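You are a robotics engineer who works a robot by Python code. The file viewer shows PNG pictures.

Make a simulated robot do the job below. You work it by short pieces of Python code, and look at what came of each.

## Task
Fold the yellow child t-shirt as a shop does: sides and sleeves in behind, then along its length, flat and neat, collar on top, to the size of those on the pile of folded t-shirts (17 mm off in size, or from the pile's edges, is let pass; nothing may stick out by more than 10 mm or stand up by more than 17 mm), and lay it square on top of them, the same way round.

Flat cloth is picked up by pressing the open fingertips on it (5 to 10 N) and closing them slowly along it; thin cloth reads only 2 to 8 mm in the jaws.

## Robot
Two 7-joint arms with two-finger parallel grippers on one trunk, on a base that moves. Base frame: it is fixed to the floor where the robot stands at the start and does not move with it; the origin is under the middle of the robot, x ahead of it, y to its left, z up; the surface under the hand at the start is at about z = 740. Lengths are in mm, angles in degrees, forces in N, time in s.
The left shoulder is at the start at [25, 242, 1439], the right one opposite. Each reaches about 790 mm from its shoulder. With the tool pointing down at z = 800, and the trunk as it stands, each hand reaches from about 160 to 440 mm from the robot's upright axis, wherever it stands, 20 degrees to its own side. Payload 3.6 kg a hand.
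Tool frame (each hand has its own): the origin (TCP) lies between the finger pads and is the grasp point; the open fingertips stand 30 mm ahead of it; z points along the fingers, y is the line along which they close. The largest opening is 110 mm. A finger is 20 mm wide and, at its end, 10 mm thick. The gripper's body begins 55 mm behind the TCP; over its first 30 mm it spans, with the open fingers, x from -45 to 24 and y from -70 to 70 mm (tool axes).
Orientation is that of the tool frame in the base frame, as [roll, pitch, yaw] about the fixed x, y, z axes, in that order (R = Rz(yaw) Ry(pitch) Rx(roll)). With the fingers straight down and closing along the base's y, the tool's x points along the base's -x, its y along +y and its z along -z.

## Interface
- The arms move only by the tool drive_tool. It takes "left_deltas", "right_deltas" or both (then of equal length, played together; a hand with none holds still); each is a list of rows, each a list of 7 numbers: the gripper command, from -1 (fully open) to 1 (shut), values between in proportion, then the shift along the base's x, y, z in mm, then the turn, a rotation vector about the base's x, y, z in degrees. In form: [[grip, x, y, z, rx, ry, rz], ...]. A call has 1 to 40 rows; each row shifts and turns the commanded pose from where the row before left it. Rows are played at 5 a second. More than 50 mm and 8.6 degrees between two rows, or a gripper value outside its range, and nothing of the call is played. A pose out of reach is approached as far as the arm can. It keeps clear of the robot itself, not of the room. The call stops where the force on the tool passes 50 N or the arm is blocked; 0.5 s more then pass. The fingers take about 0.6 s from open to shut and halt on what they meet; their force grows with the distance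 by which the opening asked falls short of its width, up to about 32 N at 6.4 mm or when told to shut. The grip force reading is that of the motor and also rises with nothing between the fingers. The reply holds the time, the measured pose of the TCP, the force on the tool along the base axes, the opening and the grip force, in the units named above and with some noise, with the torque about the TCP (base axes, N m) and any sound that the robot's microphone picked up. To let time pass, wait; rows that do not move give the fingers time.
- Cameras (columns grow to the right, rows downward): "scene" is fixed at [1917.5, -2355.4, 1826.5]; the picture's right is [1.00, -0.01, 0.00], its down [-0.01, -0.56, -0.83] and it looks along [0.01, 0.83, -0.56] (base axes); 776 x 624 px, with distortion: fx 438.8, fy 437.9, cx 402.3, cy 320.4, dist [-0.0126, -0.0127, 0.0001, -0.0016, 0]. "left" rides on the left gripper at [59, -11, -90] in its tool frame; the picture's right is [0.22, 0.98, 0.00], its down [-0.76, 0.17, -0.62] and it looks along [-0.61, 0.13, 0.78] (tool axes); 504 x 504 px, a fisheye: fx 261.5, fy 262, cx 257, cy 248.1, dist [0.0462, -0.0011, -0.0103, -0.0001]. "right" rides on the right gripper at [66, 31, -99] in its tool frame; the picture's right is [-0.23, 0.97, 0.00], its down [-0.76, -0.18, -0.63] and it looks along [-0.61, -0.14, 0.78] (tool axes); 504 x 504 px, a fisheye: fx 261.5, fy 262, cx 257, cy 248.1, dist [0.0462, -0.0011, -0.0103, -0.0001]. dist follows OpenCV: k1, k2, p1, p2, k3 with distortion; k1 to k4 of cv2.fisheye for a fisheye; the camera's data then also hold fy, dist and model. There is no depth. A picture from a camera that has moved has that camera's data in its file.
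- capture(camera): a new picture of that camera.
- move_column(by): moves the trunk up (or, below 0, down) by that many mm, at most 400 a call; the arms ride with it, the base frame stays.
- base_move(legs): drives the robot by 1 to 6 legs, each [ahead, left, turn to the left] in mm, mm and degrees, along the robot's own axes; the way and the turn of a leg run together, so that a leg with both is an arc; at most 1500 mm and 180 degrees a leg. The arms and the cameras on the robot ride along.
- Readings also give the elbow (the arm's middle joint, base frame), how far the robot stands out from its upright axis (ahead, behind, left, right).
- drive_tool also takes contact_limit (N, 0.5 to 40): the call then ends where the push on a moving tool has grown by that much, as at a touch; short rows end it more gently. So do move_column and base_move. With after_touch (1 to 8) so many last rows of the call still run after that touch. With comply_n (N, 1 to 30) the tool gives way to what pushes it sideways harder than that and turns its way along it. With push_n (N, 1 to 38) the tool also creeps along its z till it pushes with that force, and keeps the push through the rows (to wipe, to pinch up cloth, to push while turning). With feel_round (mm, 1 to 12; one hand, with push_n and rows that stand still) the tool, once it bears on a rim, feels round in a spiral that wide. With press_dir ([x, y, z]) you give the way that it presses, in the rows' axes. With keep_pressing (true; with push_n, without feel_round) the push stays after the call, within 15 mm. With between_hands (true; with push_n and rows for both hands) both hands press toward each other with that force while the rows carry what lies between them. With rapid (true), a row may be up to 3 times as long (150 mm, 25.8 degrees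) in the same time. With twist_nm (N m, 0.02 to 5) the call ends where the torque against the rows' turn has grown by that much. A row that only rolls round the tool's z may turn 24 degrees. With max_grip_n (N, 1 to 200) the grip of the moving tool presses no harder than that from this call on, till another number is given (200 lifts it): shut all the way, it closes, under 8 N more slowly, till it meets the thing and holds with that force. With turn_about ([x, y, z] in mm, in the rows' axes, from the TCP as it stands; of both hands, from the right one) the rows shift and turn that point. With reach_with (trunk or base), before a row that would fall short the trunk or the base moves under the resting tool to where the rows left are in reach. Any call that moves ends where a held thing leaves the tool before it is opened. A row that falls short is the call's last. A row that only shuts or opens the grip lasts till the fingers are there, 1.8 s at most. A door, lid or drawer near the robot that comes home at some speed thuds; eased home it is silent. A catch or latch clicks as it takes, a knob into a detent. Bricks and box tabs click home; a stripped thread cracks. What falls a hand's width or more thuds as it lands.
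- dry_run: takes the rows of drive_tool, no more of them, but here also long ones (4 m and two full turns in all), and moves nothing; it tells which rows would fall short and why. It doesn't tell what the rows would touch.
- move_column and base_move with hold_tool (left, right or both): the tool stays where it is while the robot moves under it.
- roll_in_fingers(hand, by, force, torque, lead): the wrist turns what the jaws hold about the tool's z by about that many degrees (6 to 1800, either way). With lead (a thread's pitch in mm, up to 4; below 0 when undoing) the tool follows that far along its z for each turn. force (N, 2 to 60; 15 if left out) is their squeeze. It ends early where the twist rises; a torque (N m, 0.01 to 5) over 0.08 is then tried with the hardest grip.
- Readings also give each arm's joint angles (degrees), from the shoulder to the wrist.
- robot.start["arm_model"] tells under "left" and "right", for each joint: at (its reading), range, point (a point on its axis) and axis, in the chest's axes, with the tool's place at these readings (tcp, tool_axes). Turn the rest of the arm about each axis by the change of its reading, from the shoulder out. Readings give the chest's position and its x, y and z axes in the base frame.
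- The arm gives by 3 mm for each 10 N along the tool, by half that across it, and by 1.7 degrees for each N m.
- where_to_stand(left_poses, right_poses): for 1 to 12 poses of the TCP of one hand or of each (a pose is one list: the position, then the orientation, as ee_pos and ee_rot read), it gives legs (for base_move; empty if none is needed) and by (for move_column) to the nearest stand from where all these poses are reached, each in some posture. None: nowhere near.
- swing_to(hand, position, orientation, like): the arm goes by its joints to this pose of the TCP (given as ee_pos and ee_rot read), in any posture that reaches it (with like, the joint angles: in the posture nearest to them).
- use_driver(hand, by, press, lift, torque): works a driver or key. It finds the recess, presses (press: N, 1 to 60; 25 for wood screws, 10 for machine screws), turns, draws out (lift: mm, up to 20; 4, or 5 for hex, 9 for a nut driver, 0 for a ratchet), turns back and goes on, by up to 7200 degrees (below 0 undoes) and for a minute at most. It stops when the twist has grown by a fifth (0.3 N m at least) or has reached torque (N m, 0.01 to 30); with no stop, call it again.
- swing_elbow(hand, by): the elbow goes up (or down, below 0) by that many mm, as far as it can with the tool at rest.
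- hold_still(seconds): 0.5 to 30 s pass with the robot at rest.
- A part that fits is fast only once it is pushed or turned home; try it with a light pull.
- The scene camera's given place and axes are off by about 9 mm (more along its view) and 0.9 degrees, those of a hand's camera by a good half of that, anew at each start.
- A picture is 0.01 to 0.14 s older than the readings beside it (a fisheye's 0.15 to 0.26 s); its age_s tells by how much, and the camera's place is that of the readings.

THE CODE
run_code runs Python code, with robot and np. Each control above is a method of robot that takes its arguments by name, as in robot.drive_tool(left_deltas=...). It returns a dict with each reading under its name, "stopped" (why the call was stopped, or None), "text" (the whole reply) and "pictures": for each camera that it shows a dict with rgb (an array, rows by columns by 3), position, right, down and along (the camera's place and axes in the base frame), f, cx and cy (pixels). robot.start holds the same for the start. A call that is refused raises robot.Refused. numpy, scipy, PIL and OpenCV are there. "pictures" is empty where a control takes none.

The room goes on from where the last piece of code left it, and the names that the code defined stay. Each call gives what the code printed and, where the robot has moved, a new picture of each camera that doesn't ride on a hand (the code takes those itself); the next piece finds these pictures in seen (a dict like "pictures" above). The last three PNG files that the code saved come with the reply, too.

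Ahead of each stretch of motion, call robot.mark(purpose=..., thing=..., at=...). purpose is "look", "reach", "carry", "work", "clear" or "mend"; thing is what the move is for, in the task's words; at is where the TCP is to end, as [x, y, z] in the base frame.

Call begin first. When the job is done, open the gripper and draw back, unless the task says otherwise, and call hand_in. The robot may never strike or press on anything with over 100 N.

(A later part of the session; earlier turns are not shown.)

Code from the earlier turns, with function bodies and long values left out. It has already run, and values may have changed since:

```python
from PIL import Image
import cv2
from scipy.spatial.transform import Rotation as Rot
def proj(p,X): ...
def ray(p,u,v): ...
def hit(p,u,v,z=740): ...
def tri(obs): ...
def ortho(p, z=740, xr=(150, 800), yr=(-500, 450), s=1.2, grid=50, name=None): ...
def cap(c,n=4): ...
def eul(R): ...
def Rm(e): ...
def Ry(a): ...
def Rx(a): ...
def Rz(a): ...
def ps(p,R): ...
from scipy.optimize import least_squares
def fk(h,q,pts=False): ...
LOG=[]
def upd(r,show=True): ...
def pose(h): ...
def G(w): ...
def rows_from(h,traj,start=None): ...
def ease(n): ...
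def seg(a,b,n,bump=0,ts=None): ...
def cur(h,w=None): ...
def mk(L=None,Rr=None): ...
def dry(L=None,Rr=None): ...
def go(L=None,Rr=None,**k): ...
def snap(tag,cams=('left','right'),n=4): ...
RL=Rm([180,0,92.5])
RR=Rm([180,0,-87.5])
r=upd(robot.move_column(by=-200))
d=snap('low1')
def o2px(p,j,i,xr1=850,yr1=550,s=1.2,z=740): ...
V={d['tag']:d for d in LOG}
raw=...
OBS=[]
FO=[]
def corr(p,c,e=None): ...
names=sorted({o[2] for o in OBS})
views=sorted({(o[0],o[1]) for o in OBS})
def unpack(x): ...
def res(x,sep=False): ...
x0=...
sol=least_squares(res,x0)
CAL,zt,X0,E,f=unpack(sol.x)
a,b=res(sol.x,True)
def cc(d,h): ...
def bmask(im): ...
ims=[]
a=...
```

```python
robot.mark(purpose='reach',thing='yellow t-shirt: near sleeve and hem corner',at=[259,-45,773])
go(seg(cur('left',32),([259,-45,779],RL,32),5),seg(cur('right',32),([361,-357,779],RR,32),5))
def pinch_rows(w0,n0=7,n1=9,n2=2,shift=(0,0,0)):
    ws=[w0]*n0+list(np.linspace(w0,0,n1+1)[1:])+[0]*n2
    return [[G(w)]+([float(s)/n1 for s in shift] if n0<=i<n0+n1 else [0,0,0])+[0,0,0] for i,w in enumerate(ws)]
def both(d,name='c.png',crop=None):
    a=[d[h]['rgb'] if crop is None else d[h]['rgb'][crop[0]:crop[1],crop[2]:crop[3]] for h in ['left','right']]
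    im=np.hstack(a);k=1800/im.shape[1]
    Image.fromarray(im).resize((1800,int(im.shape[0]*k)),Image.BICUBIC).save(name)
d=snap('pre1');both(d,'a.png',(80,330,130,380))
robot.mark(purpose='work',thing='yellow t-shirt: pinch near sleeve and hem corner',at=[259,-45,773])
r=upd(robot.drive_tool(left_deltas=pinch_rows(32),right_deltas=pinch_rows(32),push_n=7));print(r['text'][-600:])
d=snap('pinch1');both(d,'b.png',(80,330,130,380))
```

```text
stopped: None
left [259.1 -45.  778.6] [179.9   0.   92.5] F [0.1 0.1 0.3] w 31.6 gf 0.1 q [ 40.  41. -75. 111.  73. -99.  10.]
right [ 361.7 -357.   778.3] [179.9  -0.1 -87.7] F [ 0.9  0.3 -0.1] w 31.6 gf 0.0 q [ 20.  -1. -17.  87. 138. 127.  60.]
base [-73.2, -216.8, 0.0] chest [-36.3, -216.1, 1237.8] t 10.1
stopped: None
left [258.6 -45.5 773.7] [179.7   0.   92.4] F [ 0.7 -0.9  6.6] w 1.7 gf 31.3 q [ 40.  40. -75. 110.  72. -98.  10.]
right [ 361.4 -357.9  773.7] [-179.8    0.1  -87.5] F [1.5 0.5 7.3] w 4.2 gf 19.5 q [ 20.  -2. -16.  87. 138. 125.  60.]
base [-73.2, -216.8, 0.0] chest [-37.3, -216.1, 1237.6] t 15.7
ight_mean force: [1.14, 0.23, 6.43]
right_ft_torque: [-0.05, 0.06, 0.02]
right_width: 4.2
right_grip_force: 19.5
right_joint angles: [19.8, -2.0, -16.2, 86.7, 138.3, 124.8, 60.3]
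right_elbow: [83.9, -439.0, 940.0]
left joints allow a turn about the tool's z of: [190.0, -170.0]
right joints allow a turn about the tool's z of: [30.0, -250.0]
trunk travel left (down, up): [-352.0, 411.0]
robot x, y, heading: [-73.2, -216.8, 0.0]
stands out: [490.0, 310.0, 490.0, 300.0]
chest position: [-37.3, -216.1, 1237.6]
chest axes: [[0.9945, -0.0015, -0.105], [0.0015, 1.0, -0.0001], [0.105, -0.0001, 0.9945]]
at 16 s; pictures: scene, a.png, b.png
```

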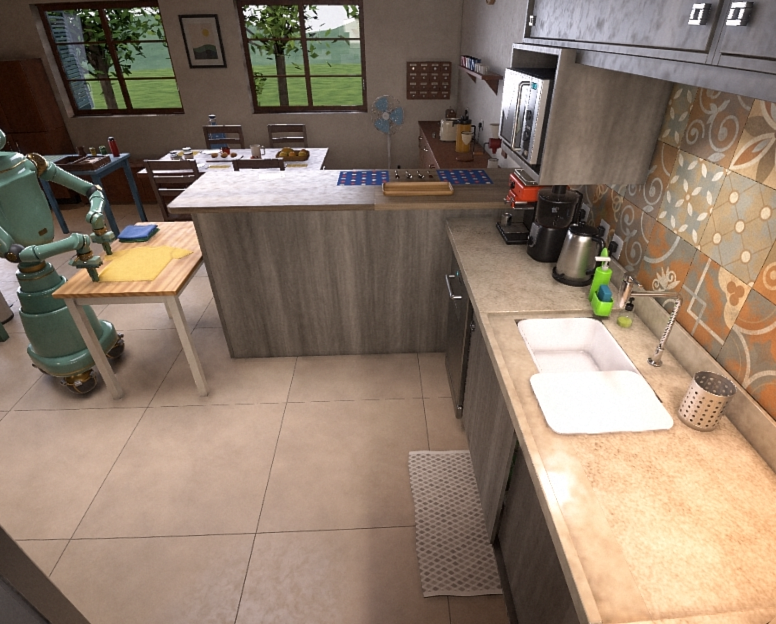

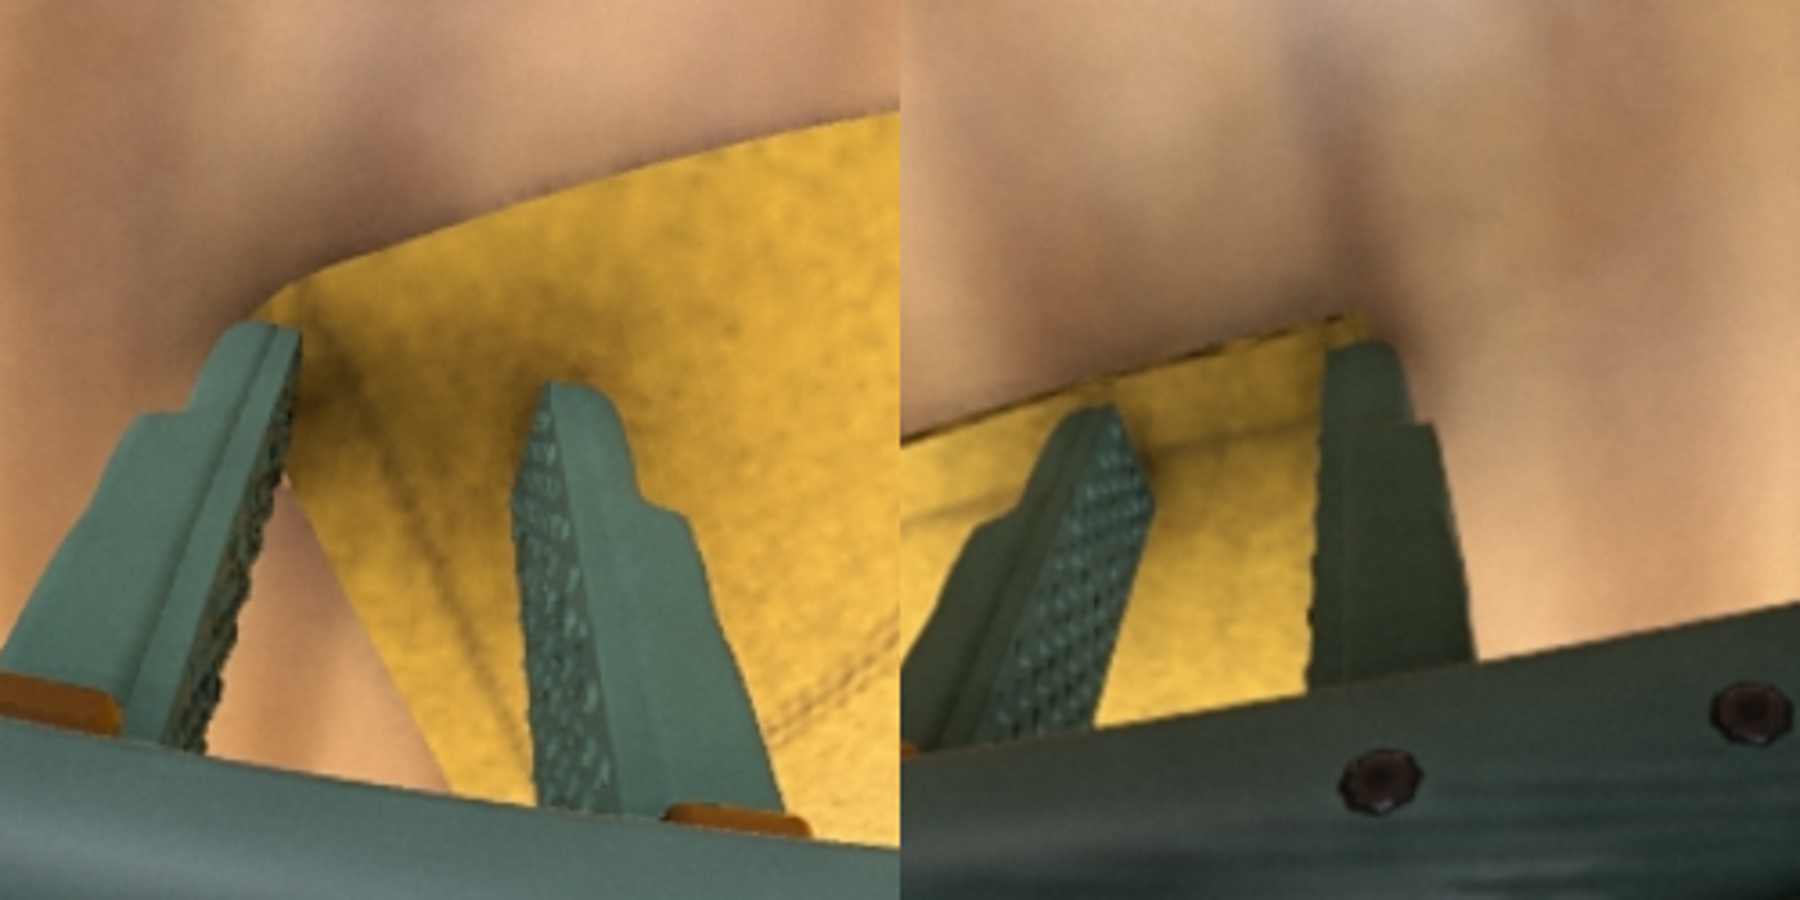

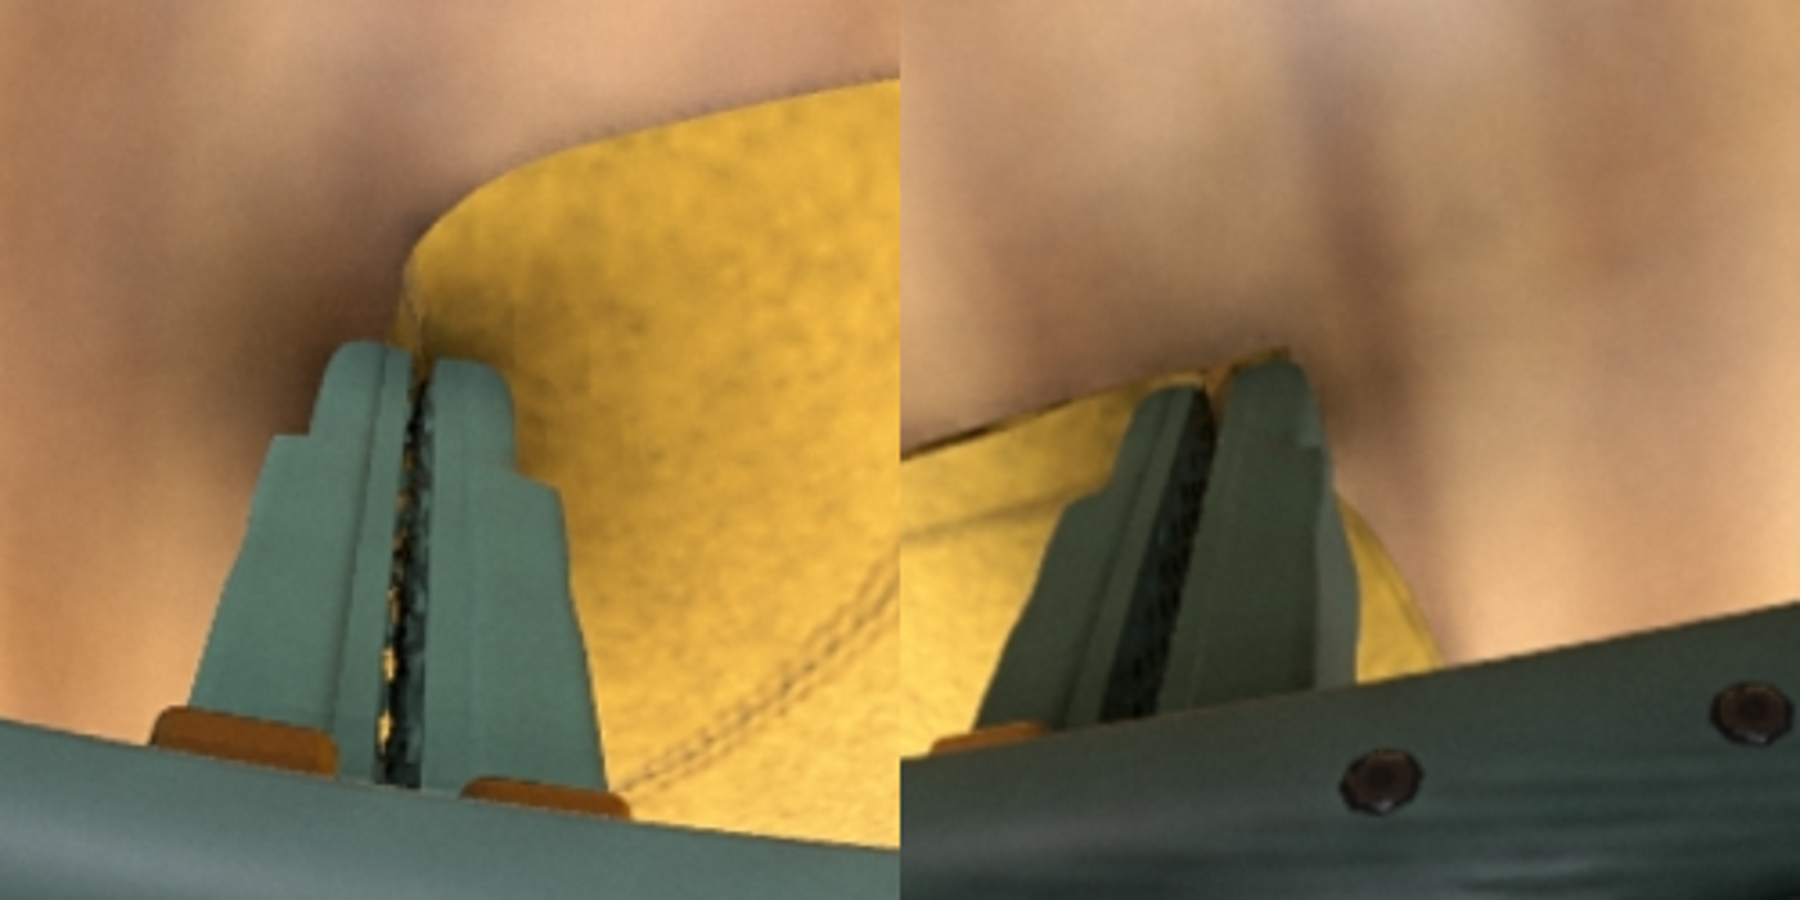

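```python
ux=np.array([np.cos(np.radians(2.85)),np.sin(np.radians(2.85)),0]);uy=np.array([-ux[1],ux[0],0]);uz=np.array([0,0,1.])
pl,_=pose('left');pr,_=pose('right')
for tilt in [0,-20]:
    L=seg(cur('left',0),(pl-175*ux+15*uz,Ry(tilt)@RL,0),12,ts=np.arange(1,13)/12);Rr=seg(cur('right',0),(pr-175*ux+12*uz,Ry(tilt)@RR,0),12,ts=np.arange(1,13)/12)
    dry(L,Rr)
for tilt in [0,15,25,35,45]:
    L=seg(cur('left',0),([400,-45,780],Ry(tilt)@RL,0),6);Rr=seg(cur('right',0),([330,-355,780],Ry(tilt)@RR,0),6)
    print(tilt);dry(L,Rr)
```

```text
every row is in reach
every row is in reach
0
every row is in reach
15
every row is in reach
25
every row is in reach
35
left hand would fall short: row 6 (row 6: the arm is stretched; short by 6.0 mm and 1.0 degrees; the last pose is in reach with the trunk moved by -100.0 mm; with reach_with the robot looks for a place from which the rows are in reach)
45
left hand would fall short: row 5, 6 (row 5: the arm is stretched; short by 6.0 mm and 2.0 degrees; the last pose is in reach with the trunk moved by -150.0 mm; with reach_with the robot looks for a place from which the rows are in reach)
at 16 s; pictures: scene
```

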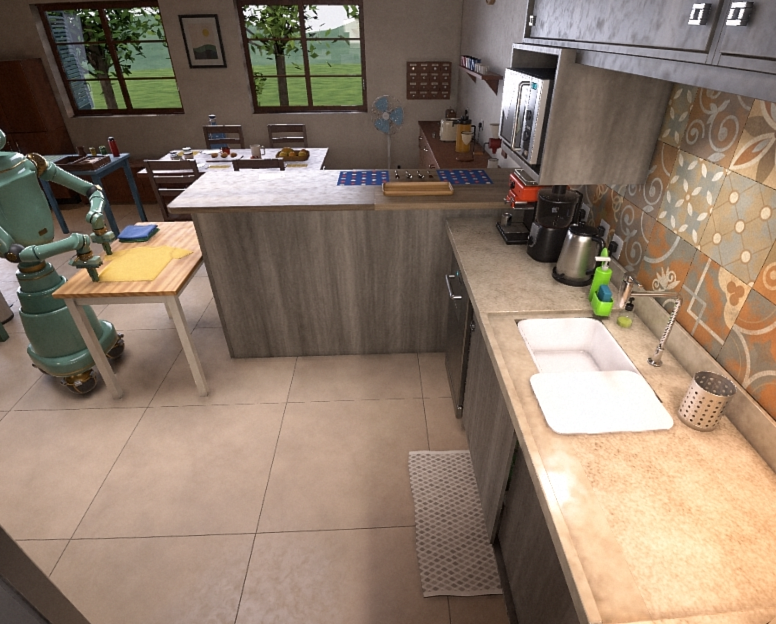

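```python
D=-160*ux-26*uy
ts=ease(13)
L=[(pl+D*t+uz*min(1,(i+1)/3)*14,RL,0) for i,t in enumerate(ts)]
Rr=[(pr+D*t+uz*min(1,(i+1)/3)*14,RR,0) for i,t in enumerate(ts)]
robot.mark(purpose='work',thing='yellow t-shirt: draw it nearer',at=[float(v) for v in L[-1][0]])
go(L,Rr)
d=snap('pull',('left','right','scene'));both(d,'a.png')
def sc(d,name='b.png'): Image.fromarray(d['scene']['rgb'][205:315,40:215]).resize((1400,880),Image.BICUBIC).save(name)
sc(d)
```

```text
stopped: None
left [100.2 -79.7 785. ] [-179.7   -0.2   92.3] F [0.3 0.3 0.1] w 1.7 gf 32.1 q [  27.   41.  -86.  130.   59. -111.   35.]
right [ 201.9 -391.4  785.4] [179.8   0.1 -87.8] F [ 0.6  0.2 -0.4] w 4.2 gf 19.4 q [ -8.   9. -20. 121. 135. 133.  61.]
base [-73.2, -216.8, 0.0] chest [-37.0, -215.9, 1238.6] t 18.7
at 19 s; pictures: scene, a.png, b.png
```

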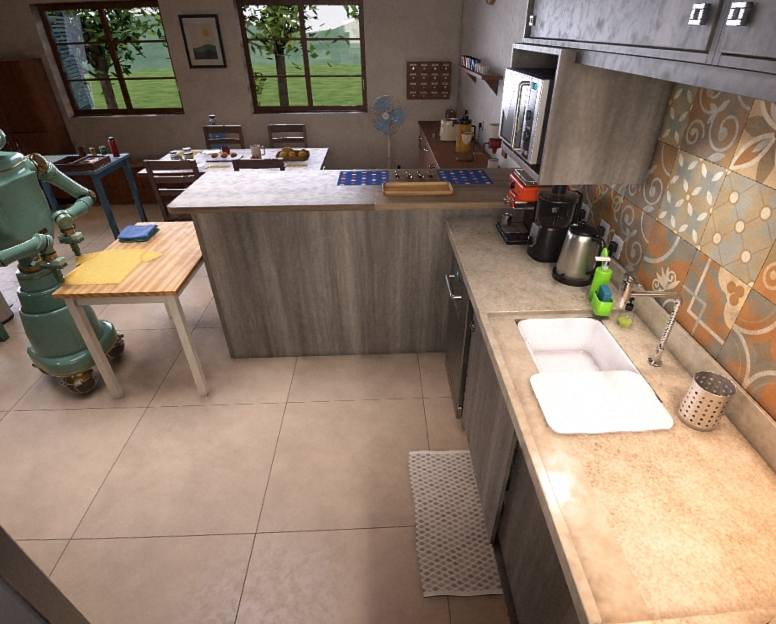

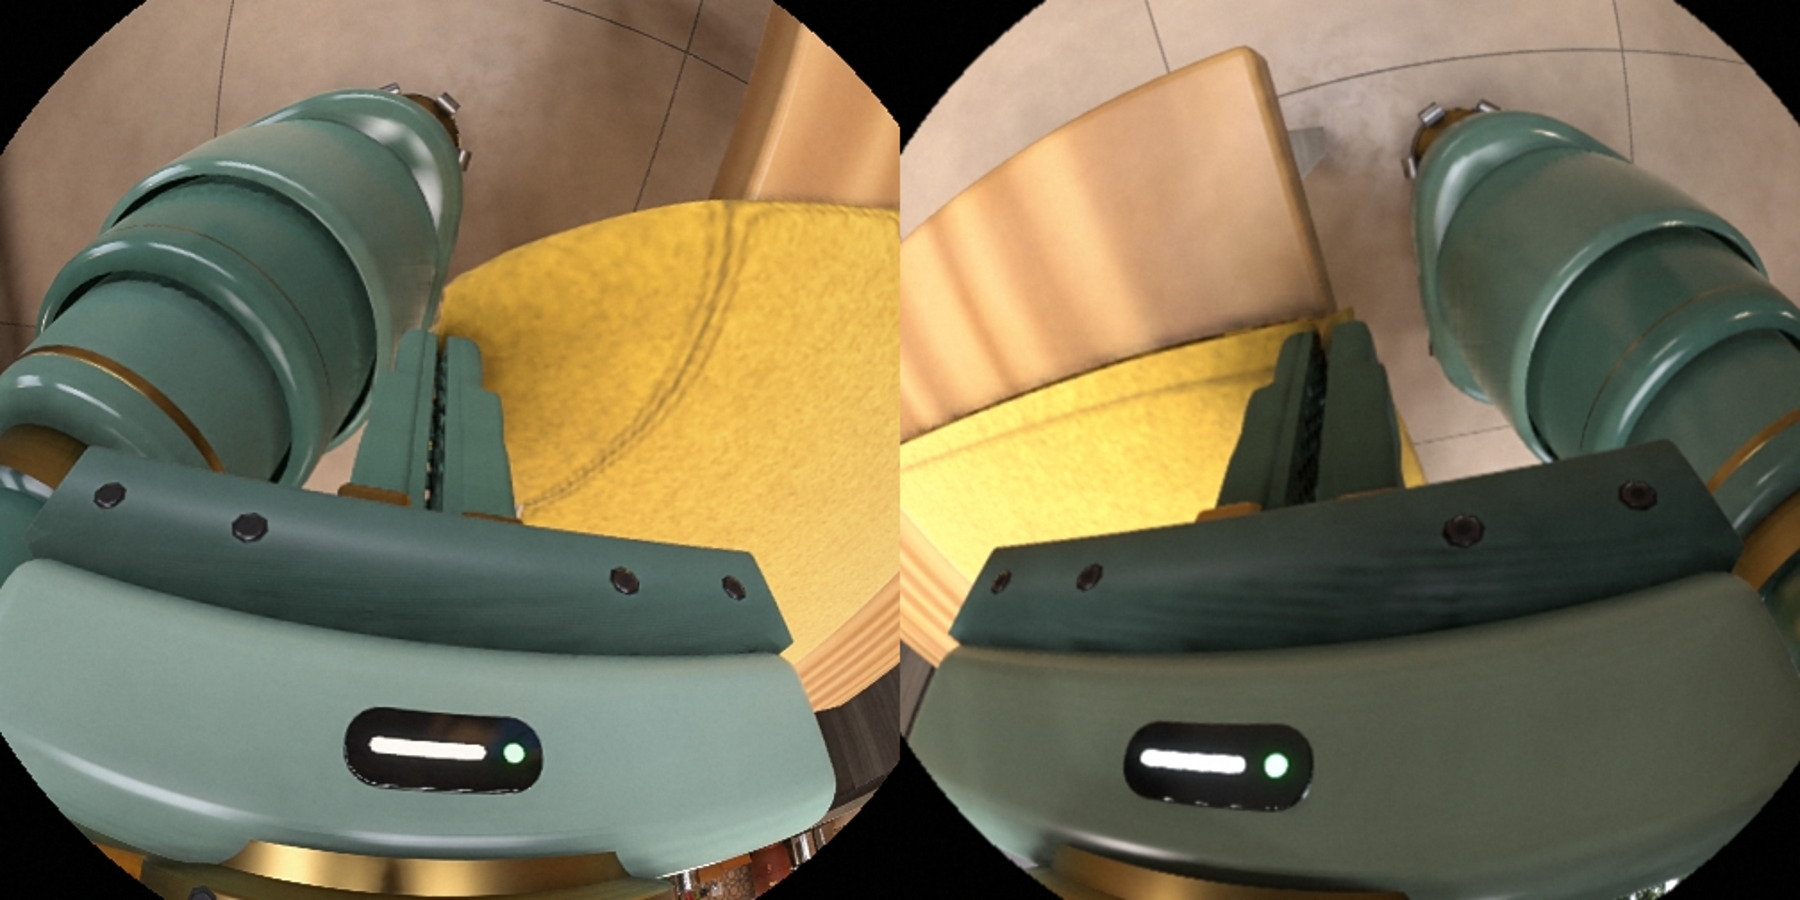

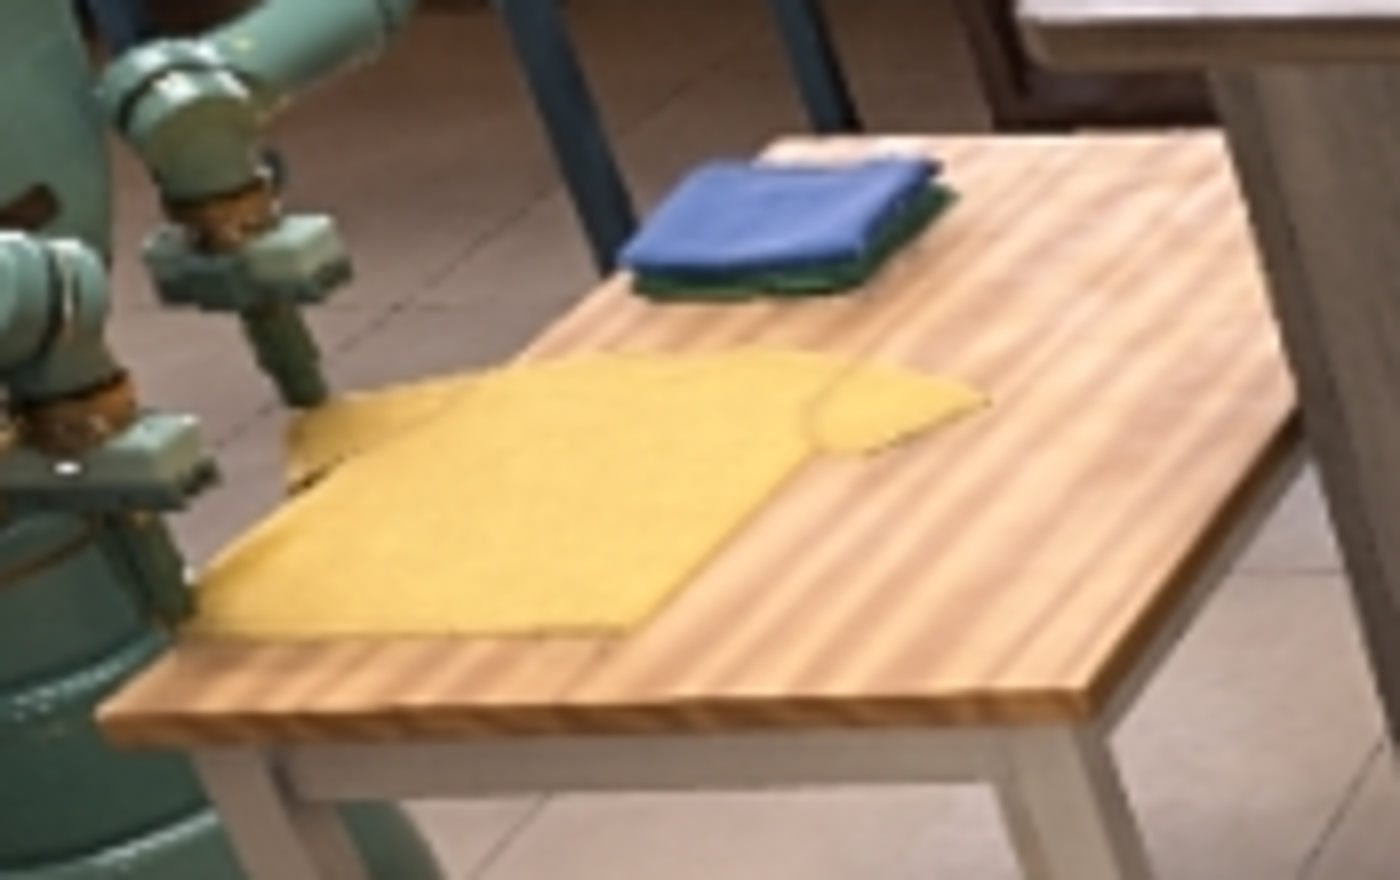

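```python
def Rax(ax,a): return Rot.from_rotvec(np.array(ax,float)*np.radians(a)).as_matrix()
def tip(h):
    p,R=pose(h);return p+30*R[:,2]
def tp(t,R,w): return (np.array(t,float)-30*R[:,2],R,w)
tl0,tr0=tip('left'),tip('right');print(tl0,tr0)
ZT=744
def arc(t0,span,H,zend,th,R0,tilt,dy=0):
    s=(1-np.cos(th))/2
    p=t0+ux*span*s+uy*dy*s;p[2]=t0[2]+(zend-t0[2])*s+H*np.sin(th)
    return tp(p,Rax(uy,tilt*(th/np.pi))@R0,0)
ths=np.radians(np.linspace(0,180,21)[1:])
AL=[arc(tl0,243,108,ZT+14,t,RL,35) for t in ths];AR=[arc(tr0,72,38,ZT+14,t,RR,35) for t in ths]
dry(AL,AR)
robot.mark(purpose='work',thing='yellow t-shirt: fold the near side and sleeve in',at=[float(v) for v in AL[-1][0]])
go(AL[:12],AR[:12])
d=snap('nf_top',('left','right','scene'));both(d,'a.png');sc(d)
```

```text
[100.  -79.6 755. ] [ 201.8 -391.4  755.4]
every row is in reach
stopped: None
left [270.  -70.7 887.4] [-159.     0.3   92.9] F [-0.3  0.2 -0.1] w 1.7 gf 31.9 q [  56.   36.  -71.  107.  120. -124.   23.]
right [ 260.4 -389.4  821.5] [159.1   0.1 -87. ] F [ 0.6  0.4 -0.6] w 4.2 gf 19.3 q [ 25.  22. -38. 102. 149. 165.  57.]
base [-73.2, -216.8, 0.0] chest [-36.7, -215.9, 1238.1] t 21.9
at 23 s; pictures: scene, a.png, b.png
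```

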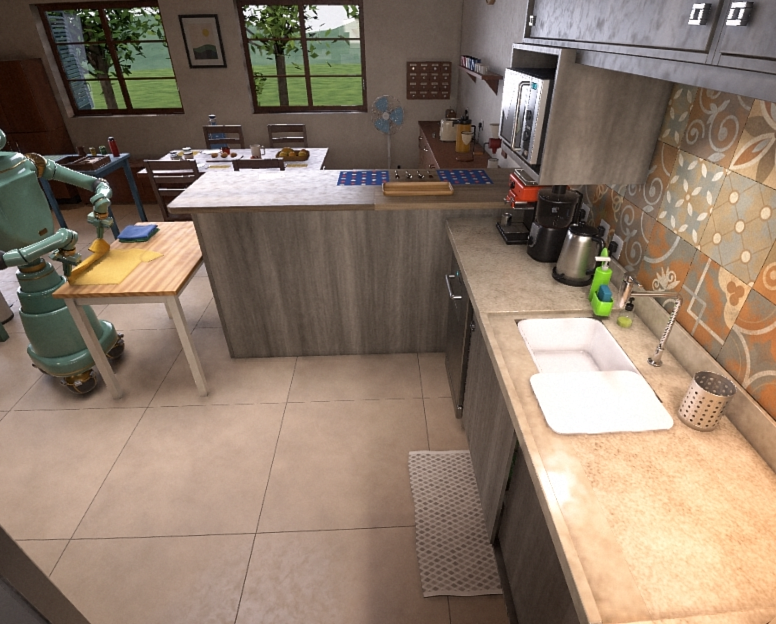

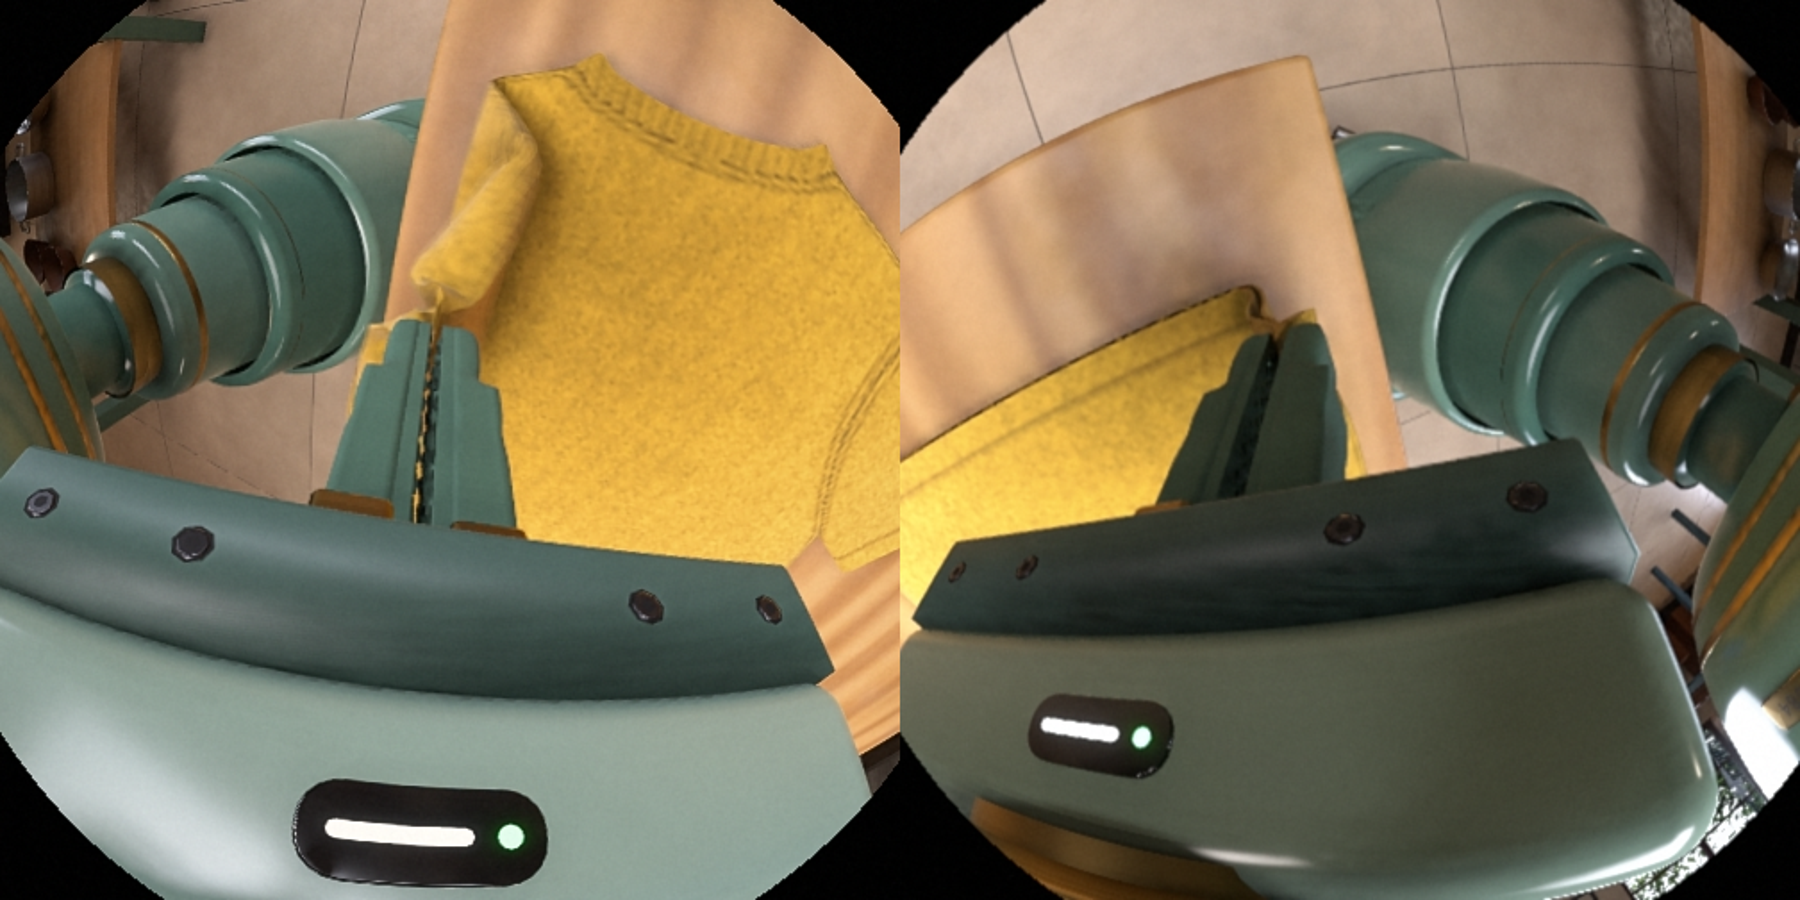

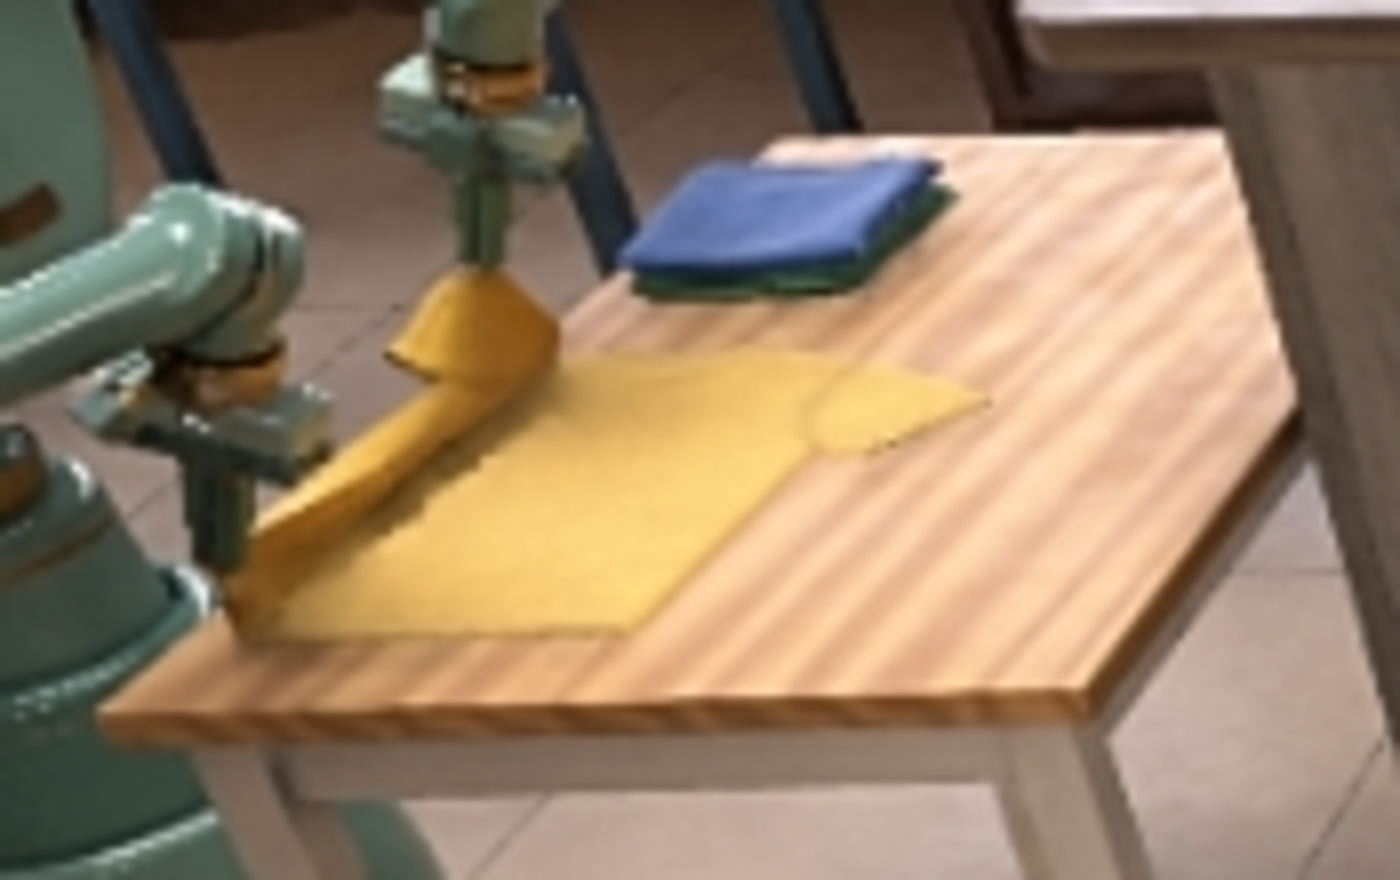

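```python
def O(d,h,name,z=745,xr=(160,620),yr=(-460,140),s=2.2,grid=20): return ortho(cc(d,h),z=z,xr=xr,yr=yr,s=s,grid=grid,name=name)
O(d,'left','a.png');O(d,'right','b.png')
```

```text
at 23 s; pictures: a.png, b.png
```

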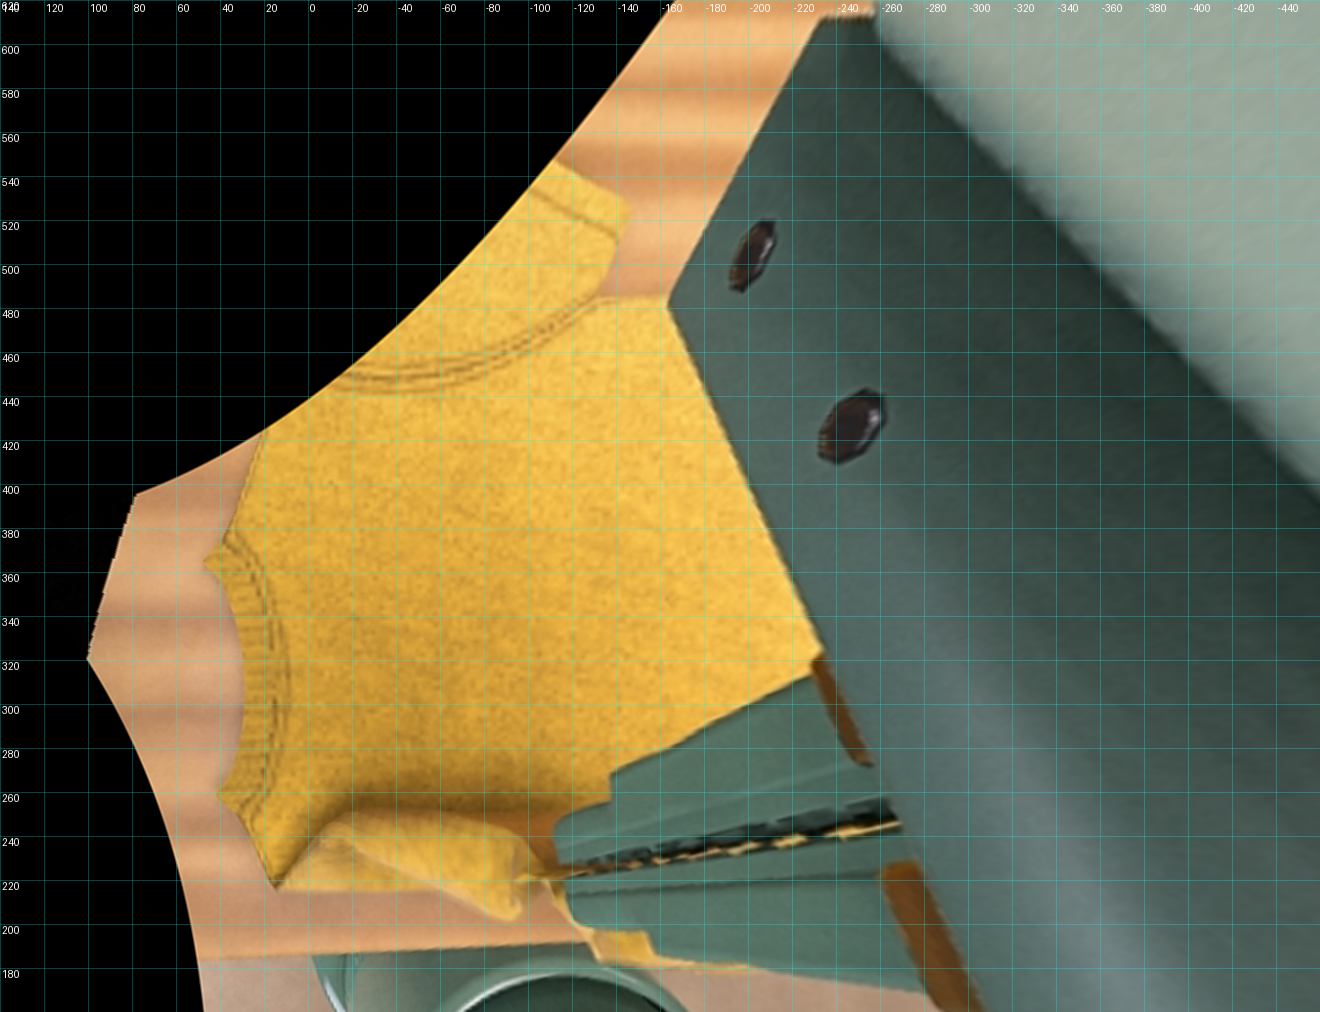

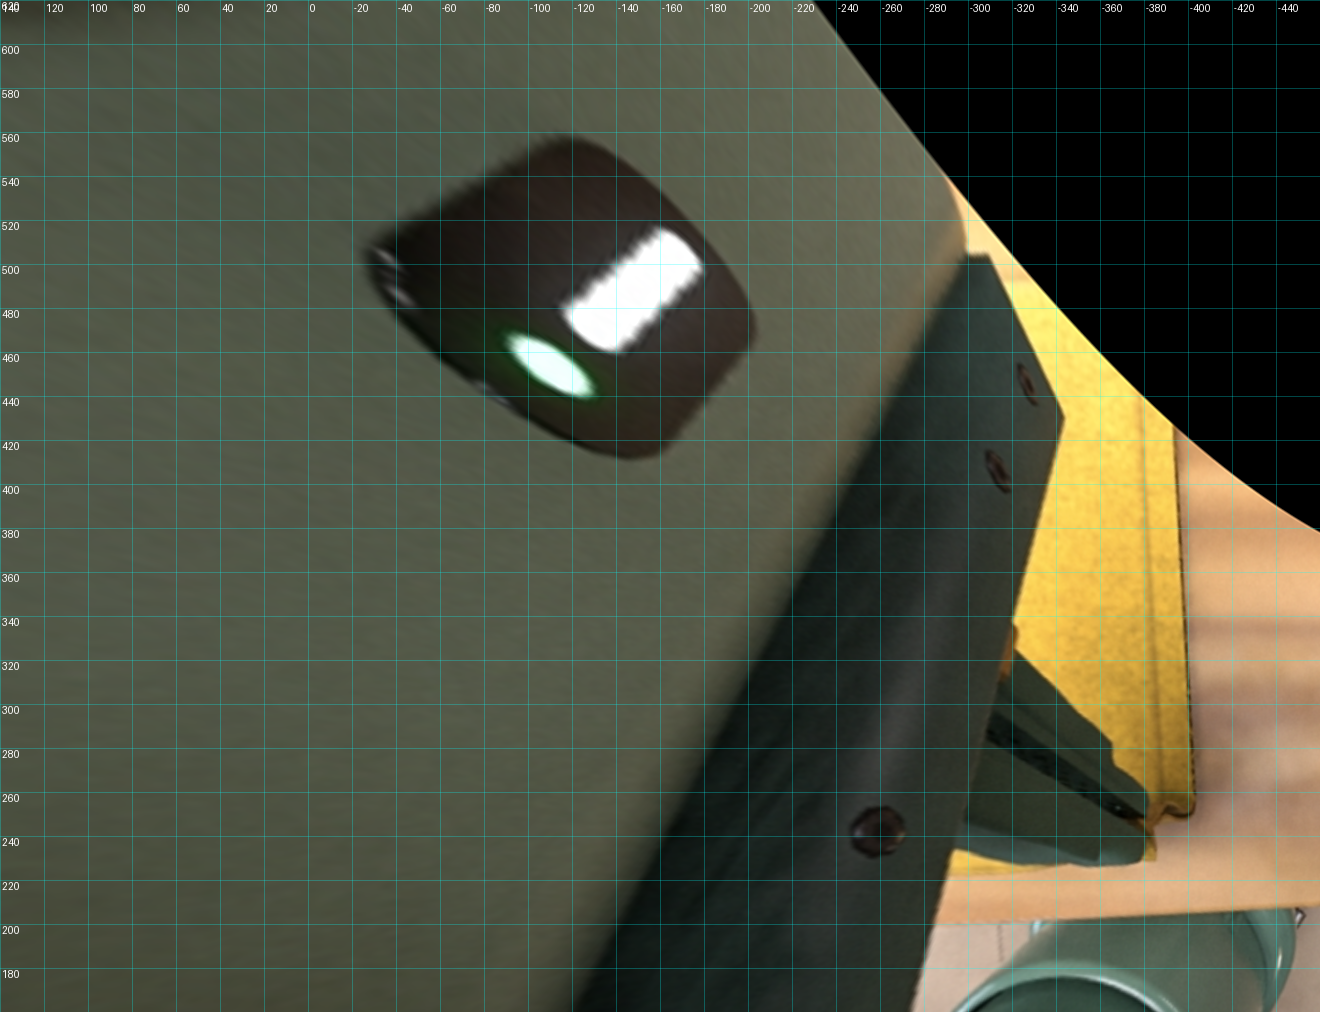

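```python
AL2=[arc(tl0,245,108,ZT+14,t,RL,35,dy=3) for t in ths[12:]];AR2=[arc(tr0,76,38,ZT+13,t,RR,35) for t in ths[12:]]
go(AL2,AR2)
print(tip('left'),tip('right'))
d=snap('nf_end',('left','right','scene'));both(d,'a.png');sc(d)
```

```text
stopped: None
left [361.4 -64.3 783.1] [-145.1    0.1   92.6] F [-0.4 -0.1  0.1] w 1.7 gf 32.3 q [  56.   12.  -67.   46.  117. -126.  -12.]
right [ 294.7 -386.1  780.6] [144.7  -0.4 -87.4] F [ 0.5  0.3 -0.2] w 3.9 gf 19.0 q [ 35.  14. -40.  71. 153. 162.  50.]
base [-73.2, -216.8, 0.0] chest [-36.4, -216.2, 1238.1] t 25.8
[344.3 -65.1 758.5] [ 277.4 -387.1  756.1]
at 26 s; pictures: scene, a.png, b.png
```

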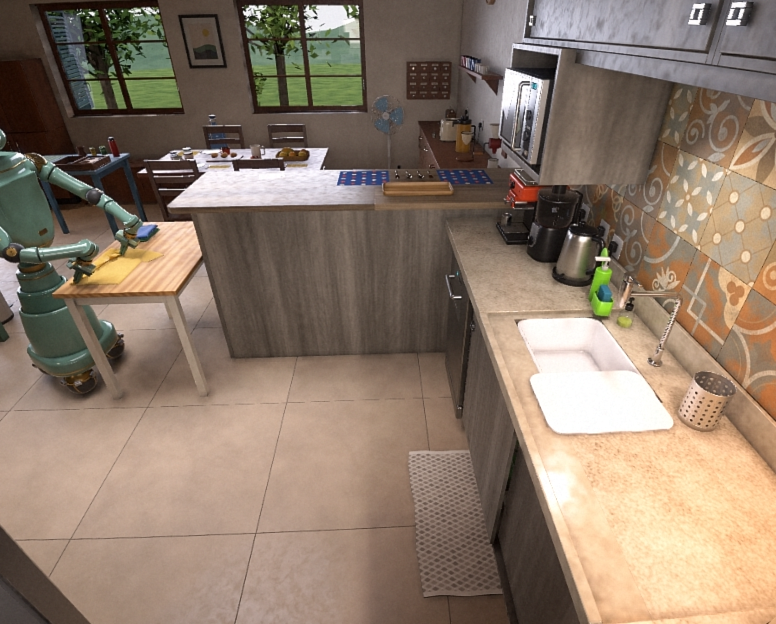

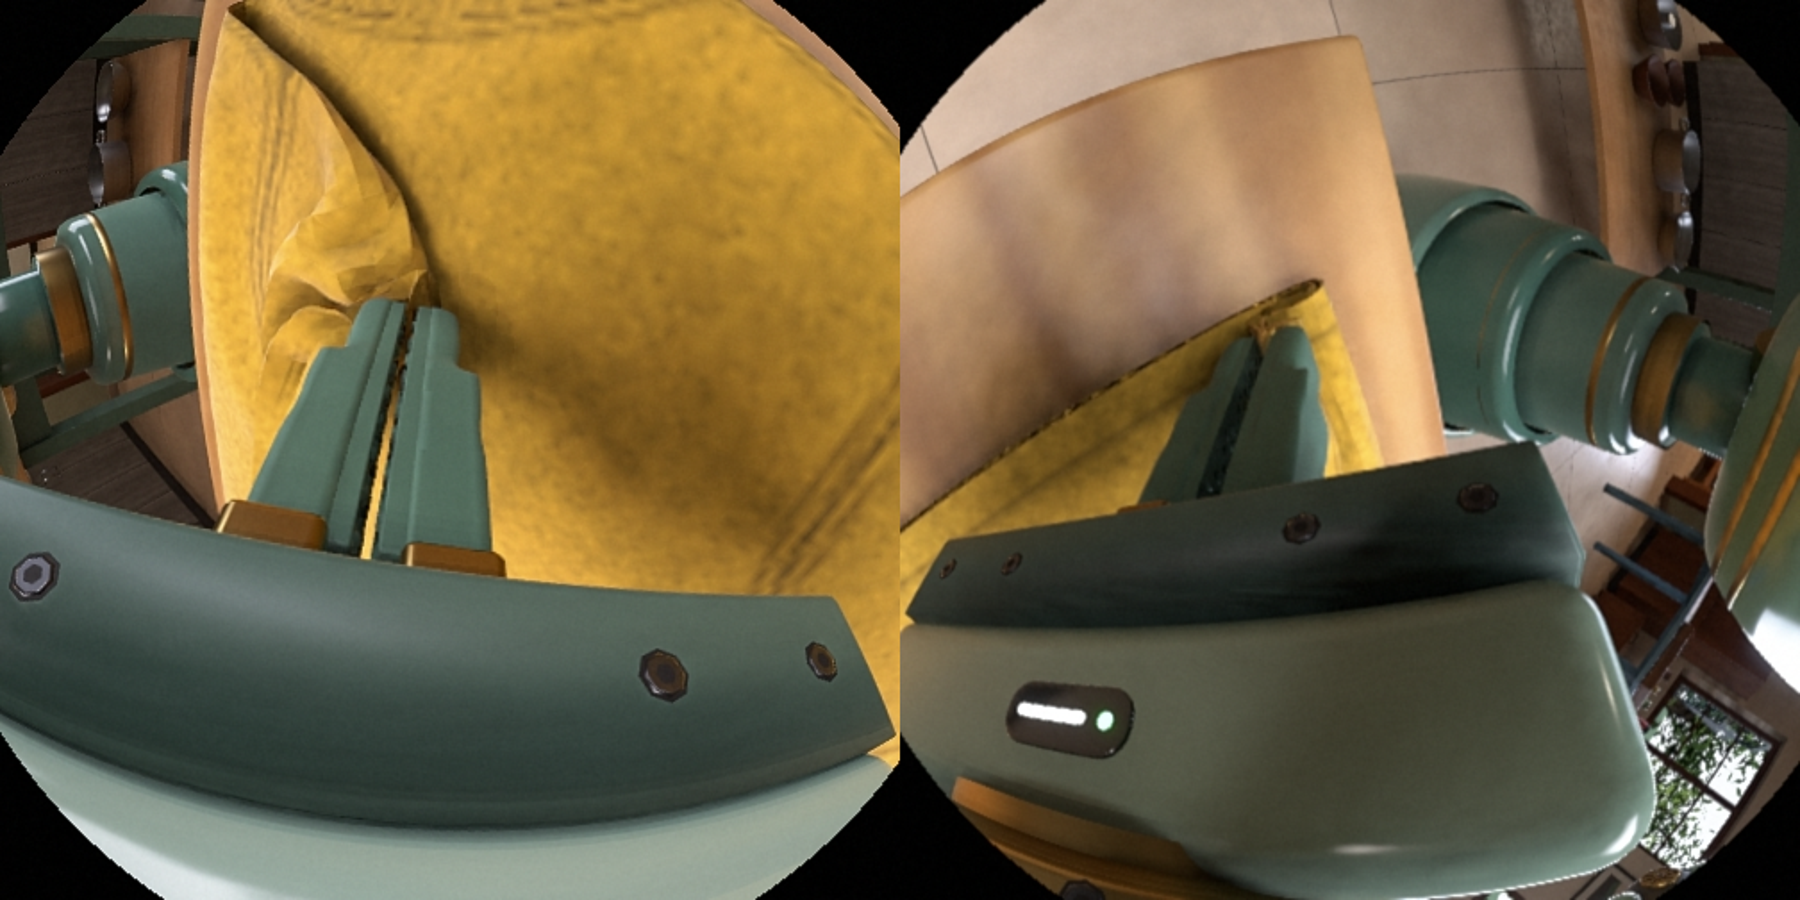

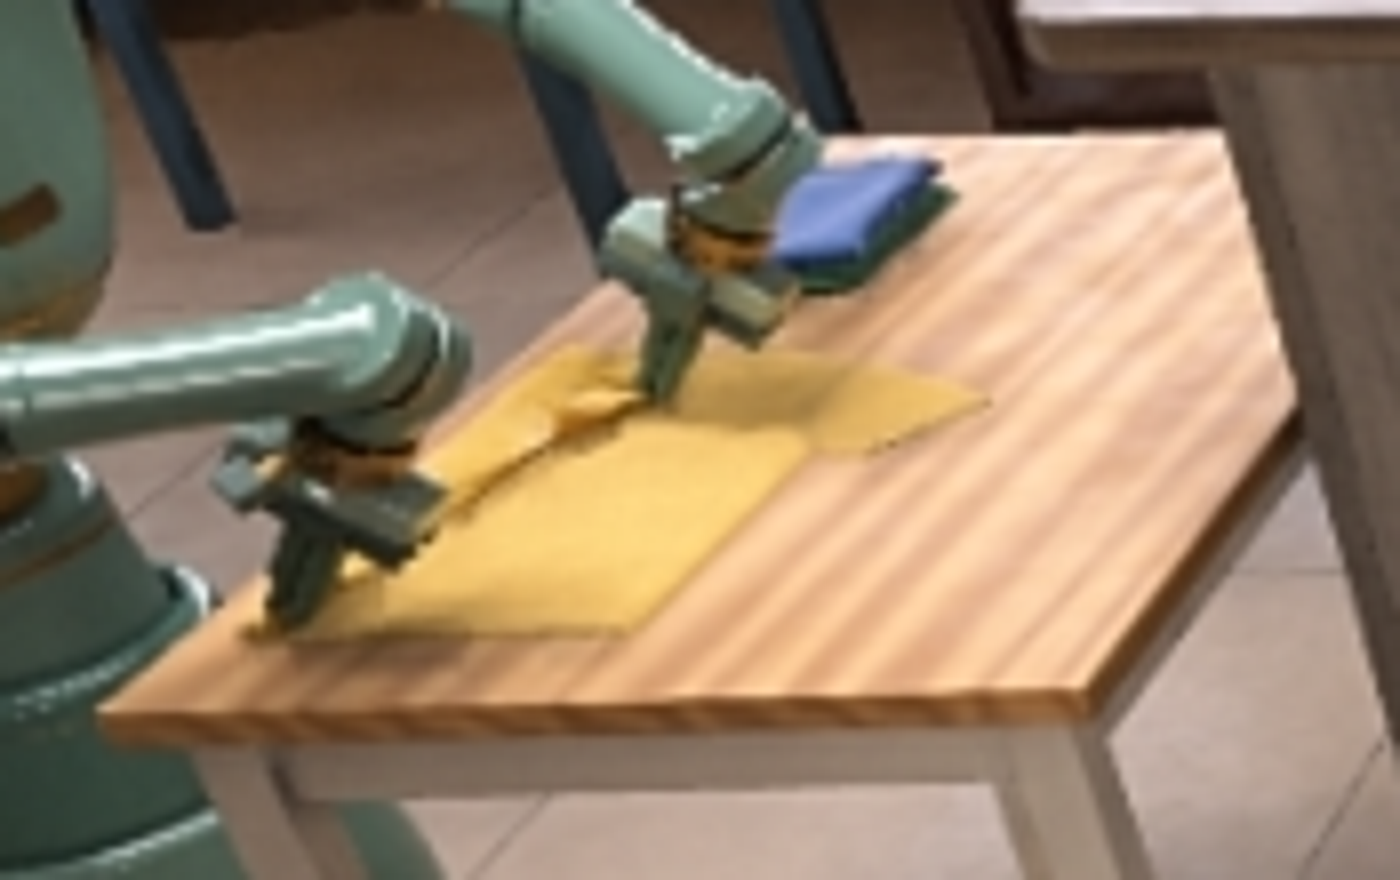

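```python
O(d,'left','a.png',z=749,xr=(170,420),yr=(-200,60),s=4);O(d,'right','b.png',z=749,xr=(190,400),yr=(-440,-240),s=4)
```

```text
at 26 s; pictures: a.png, b.png
```

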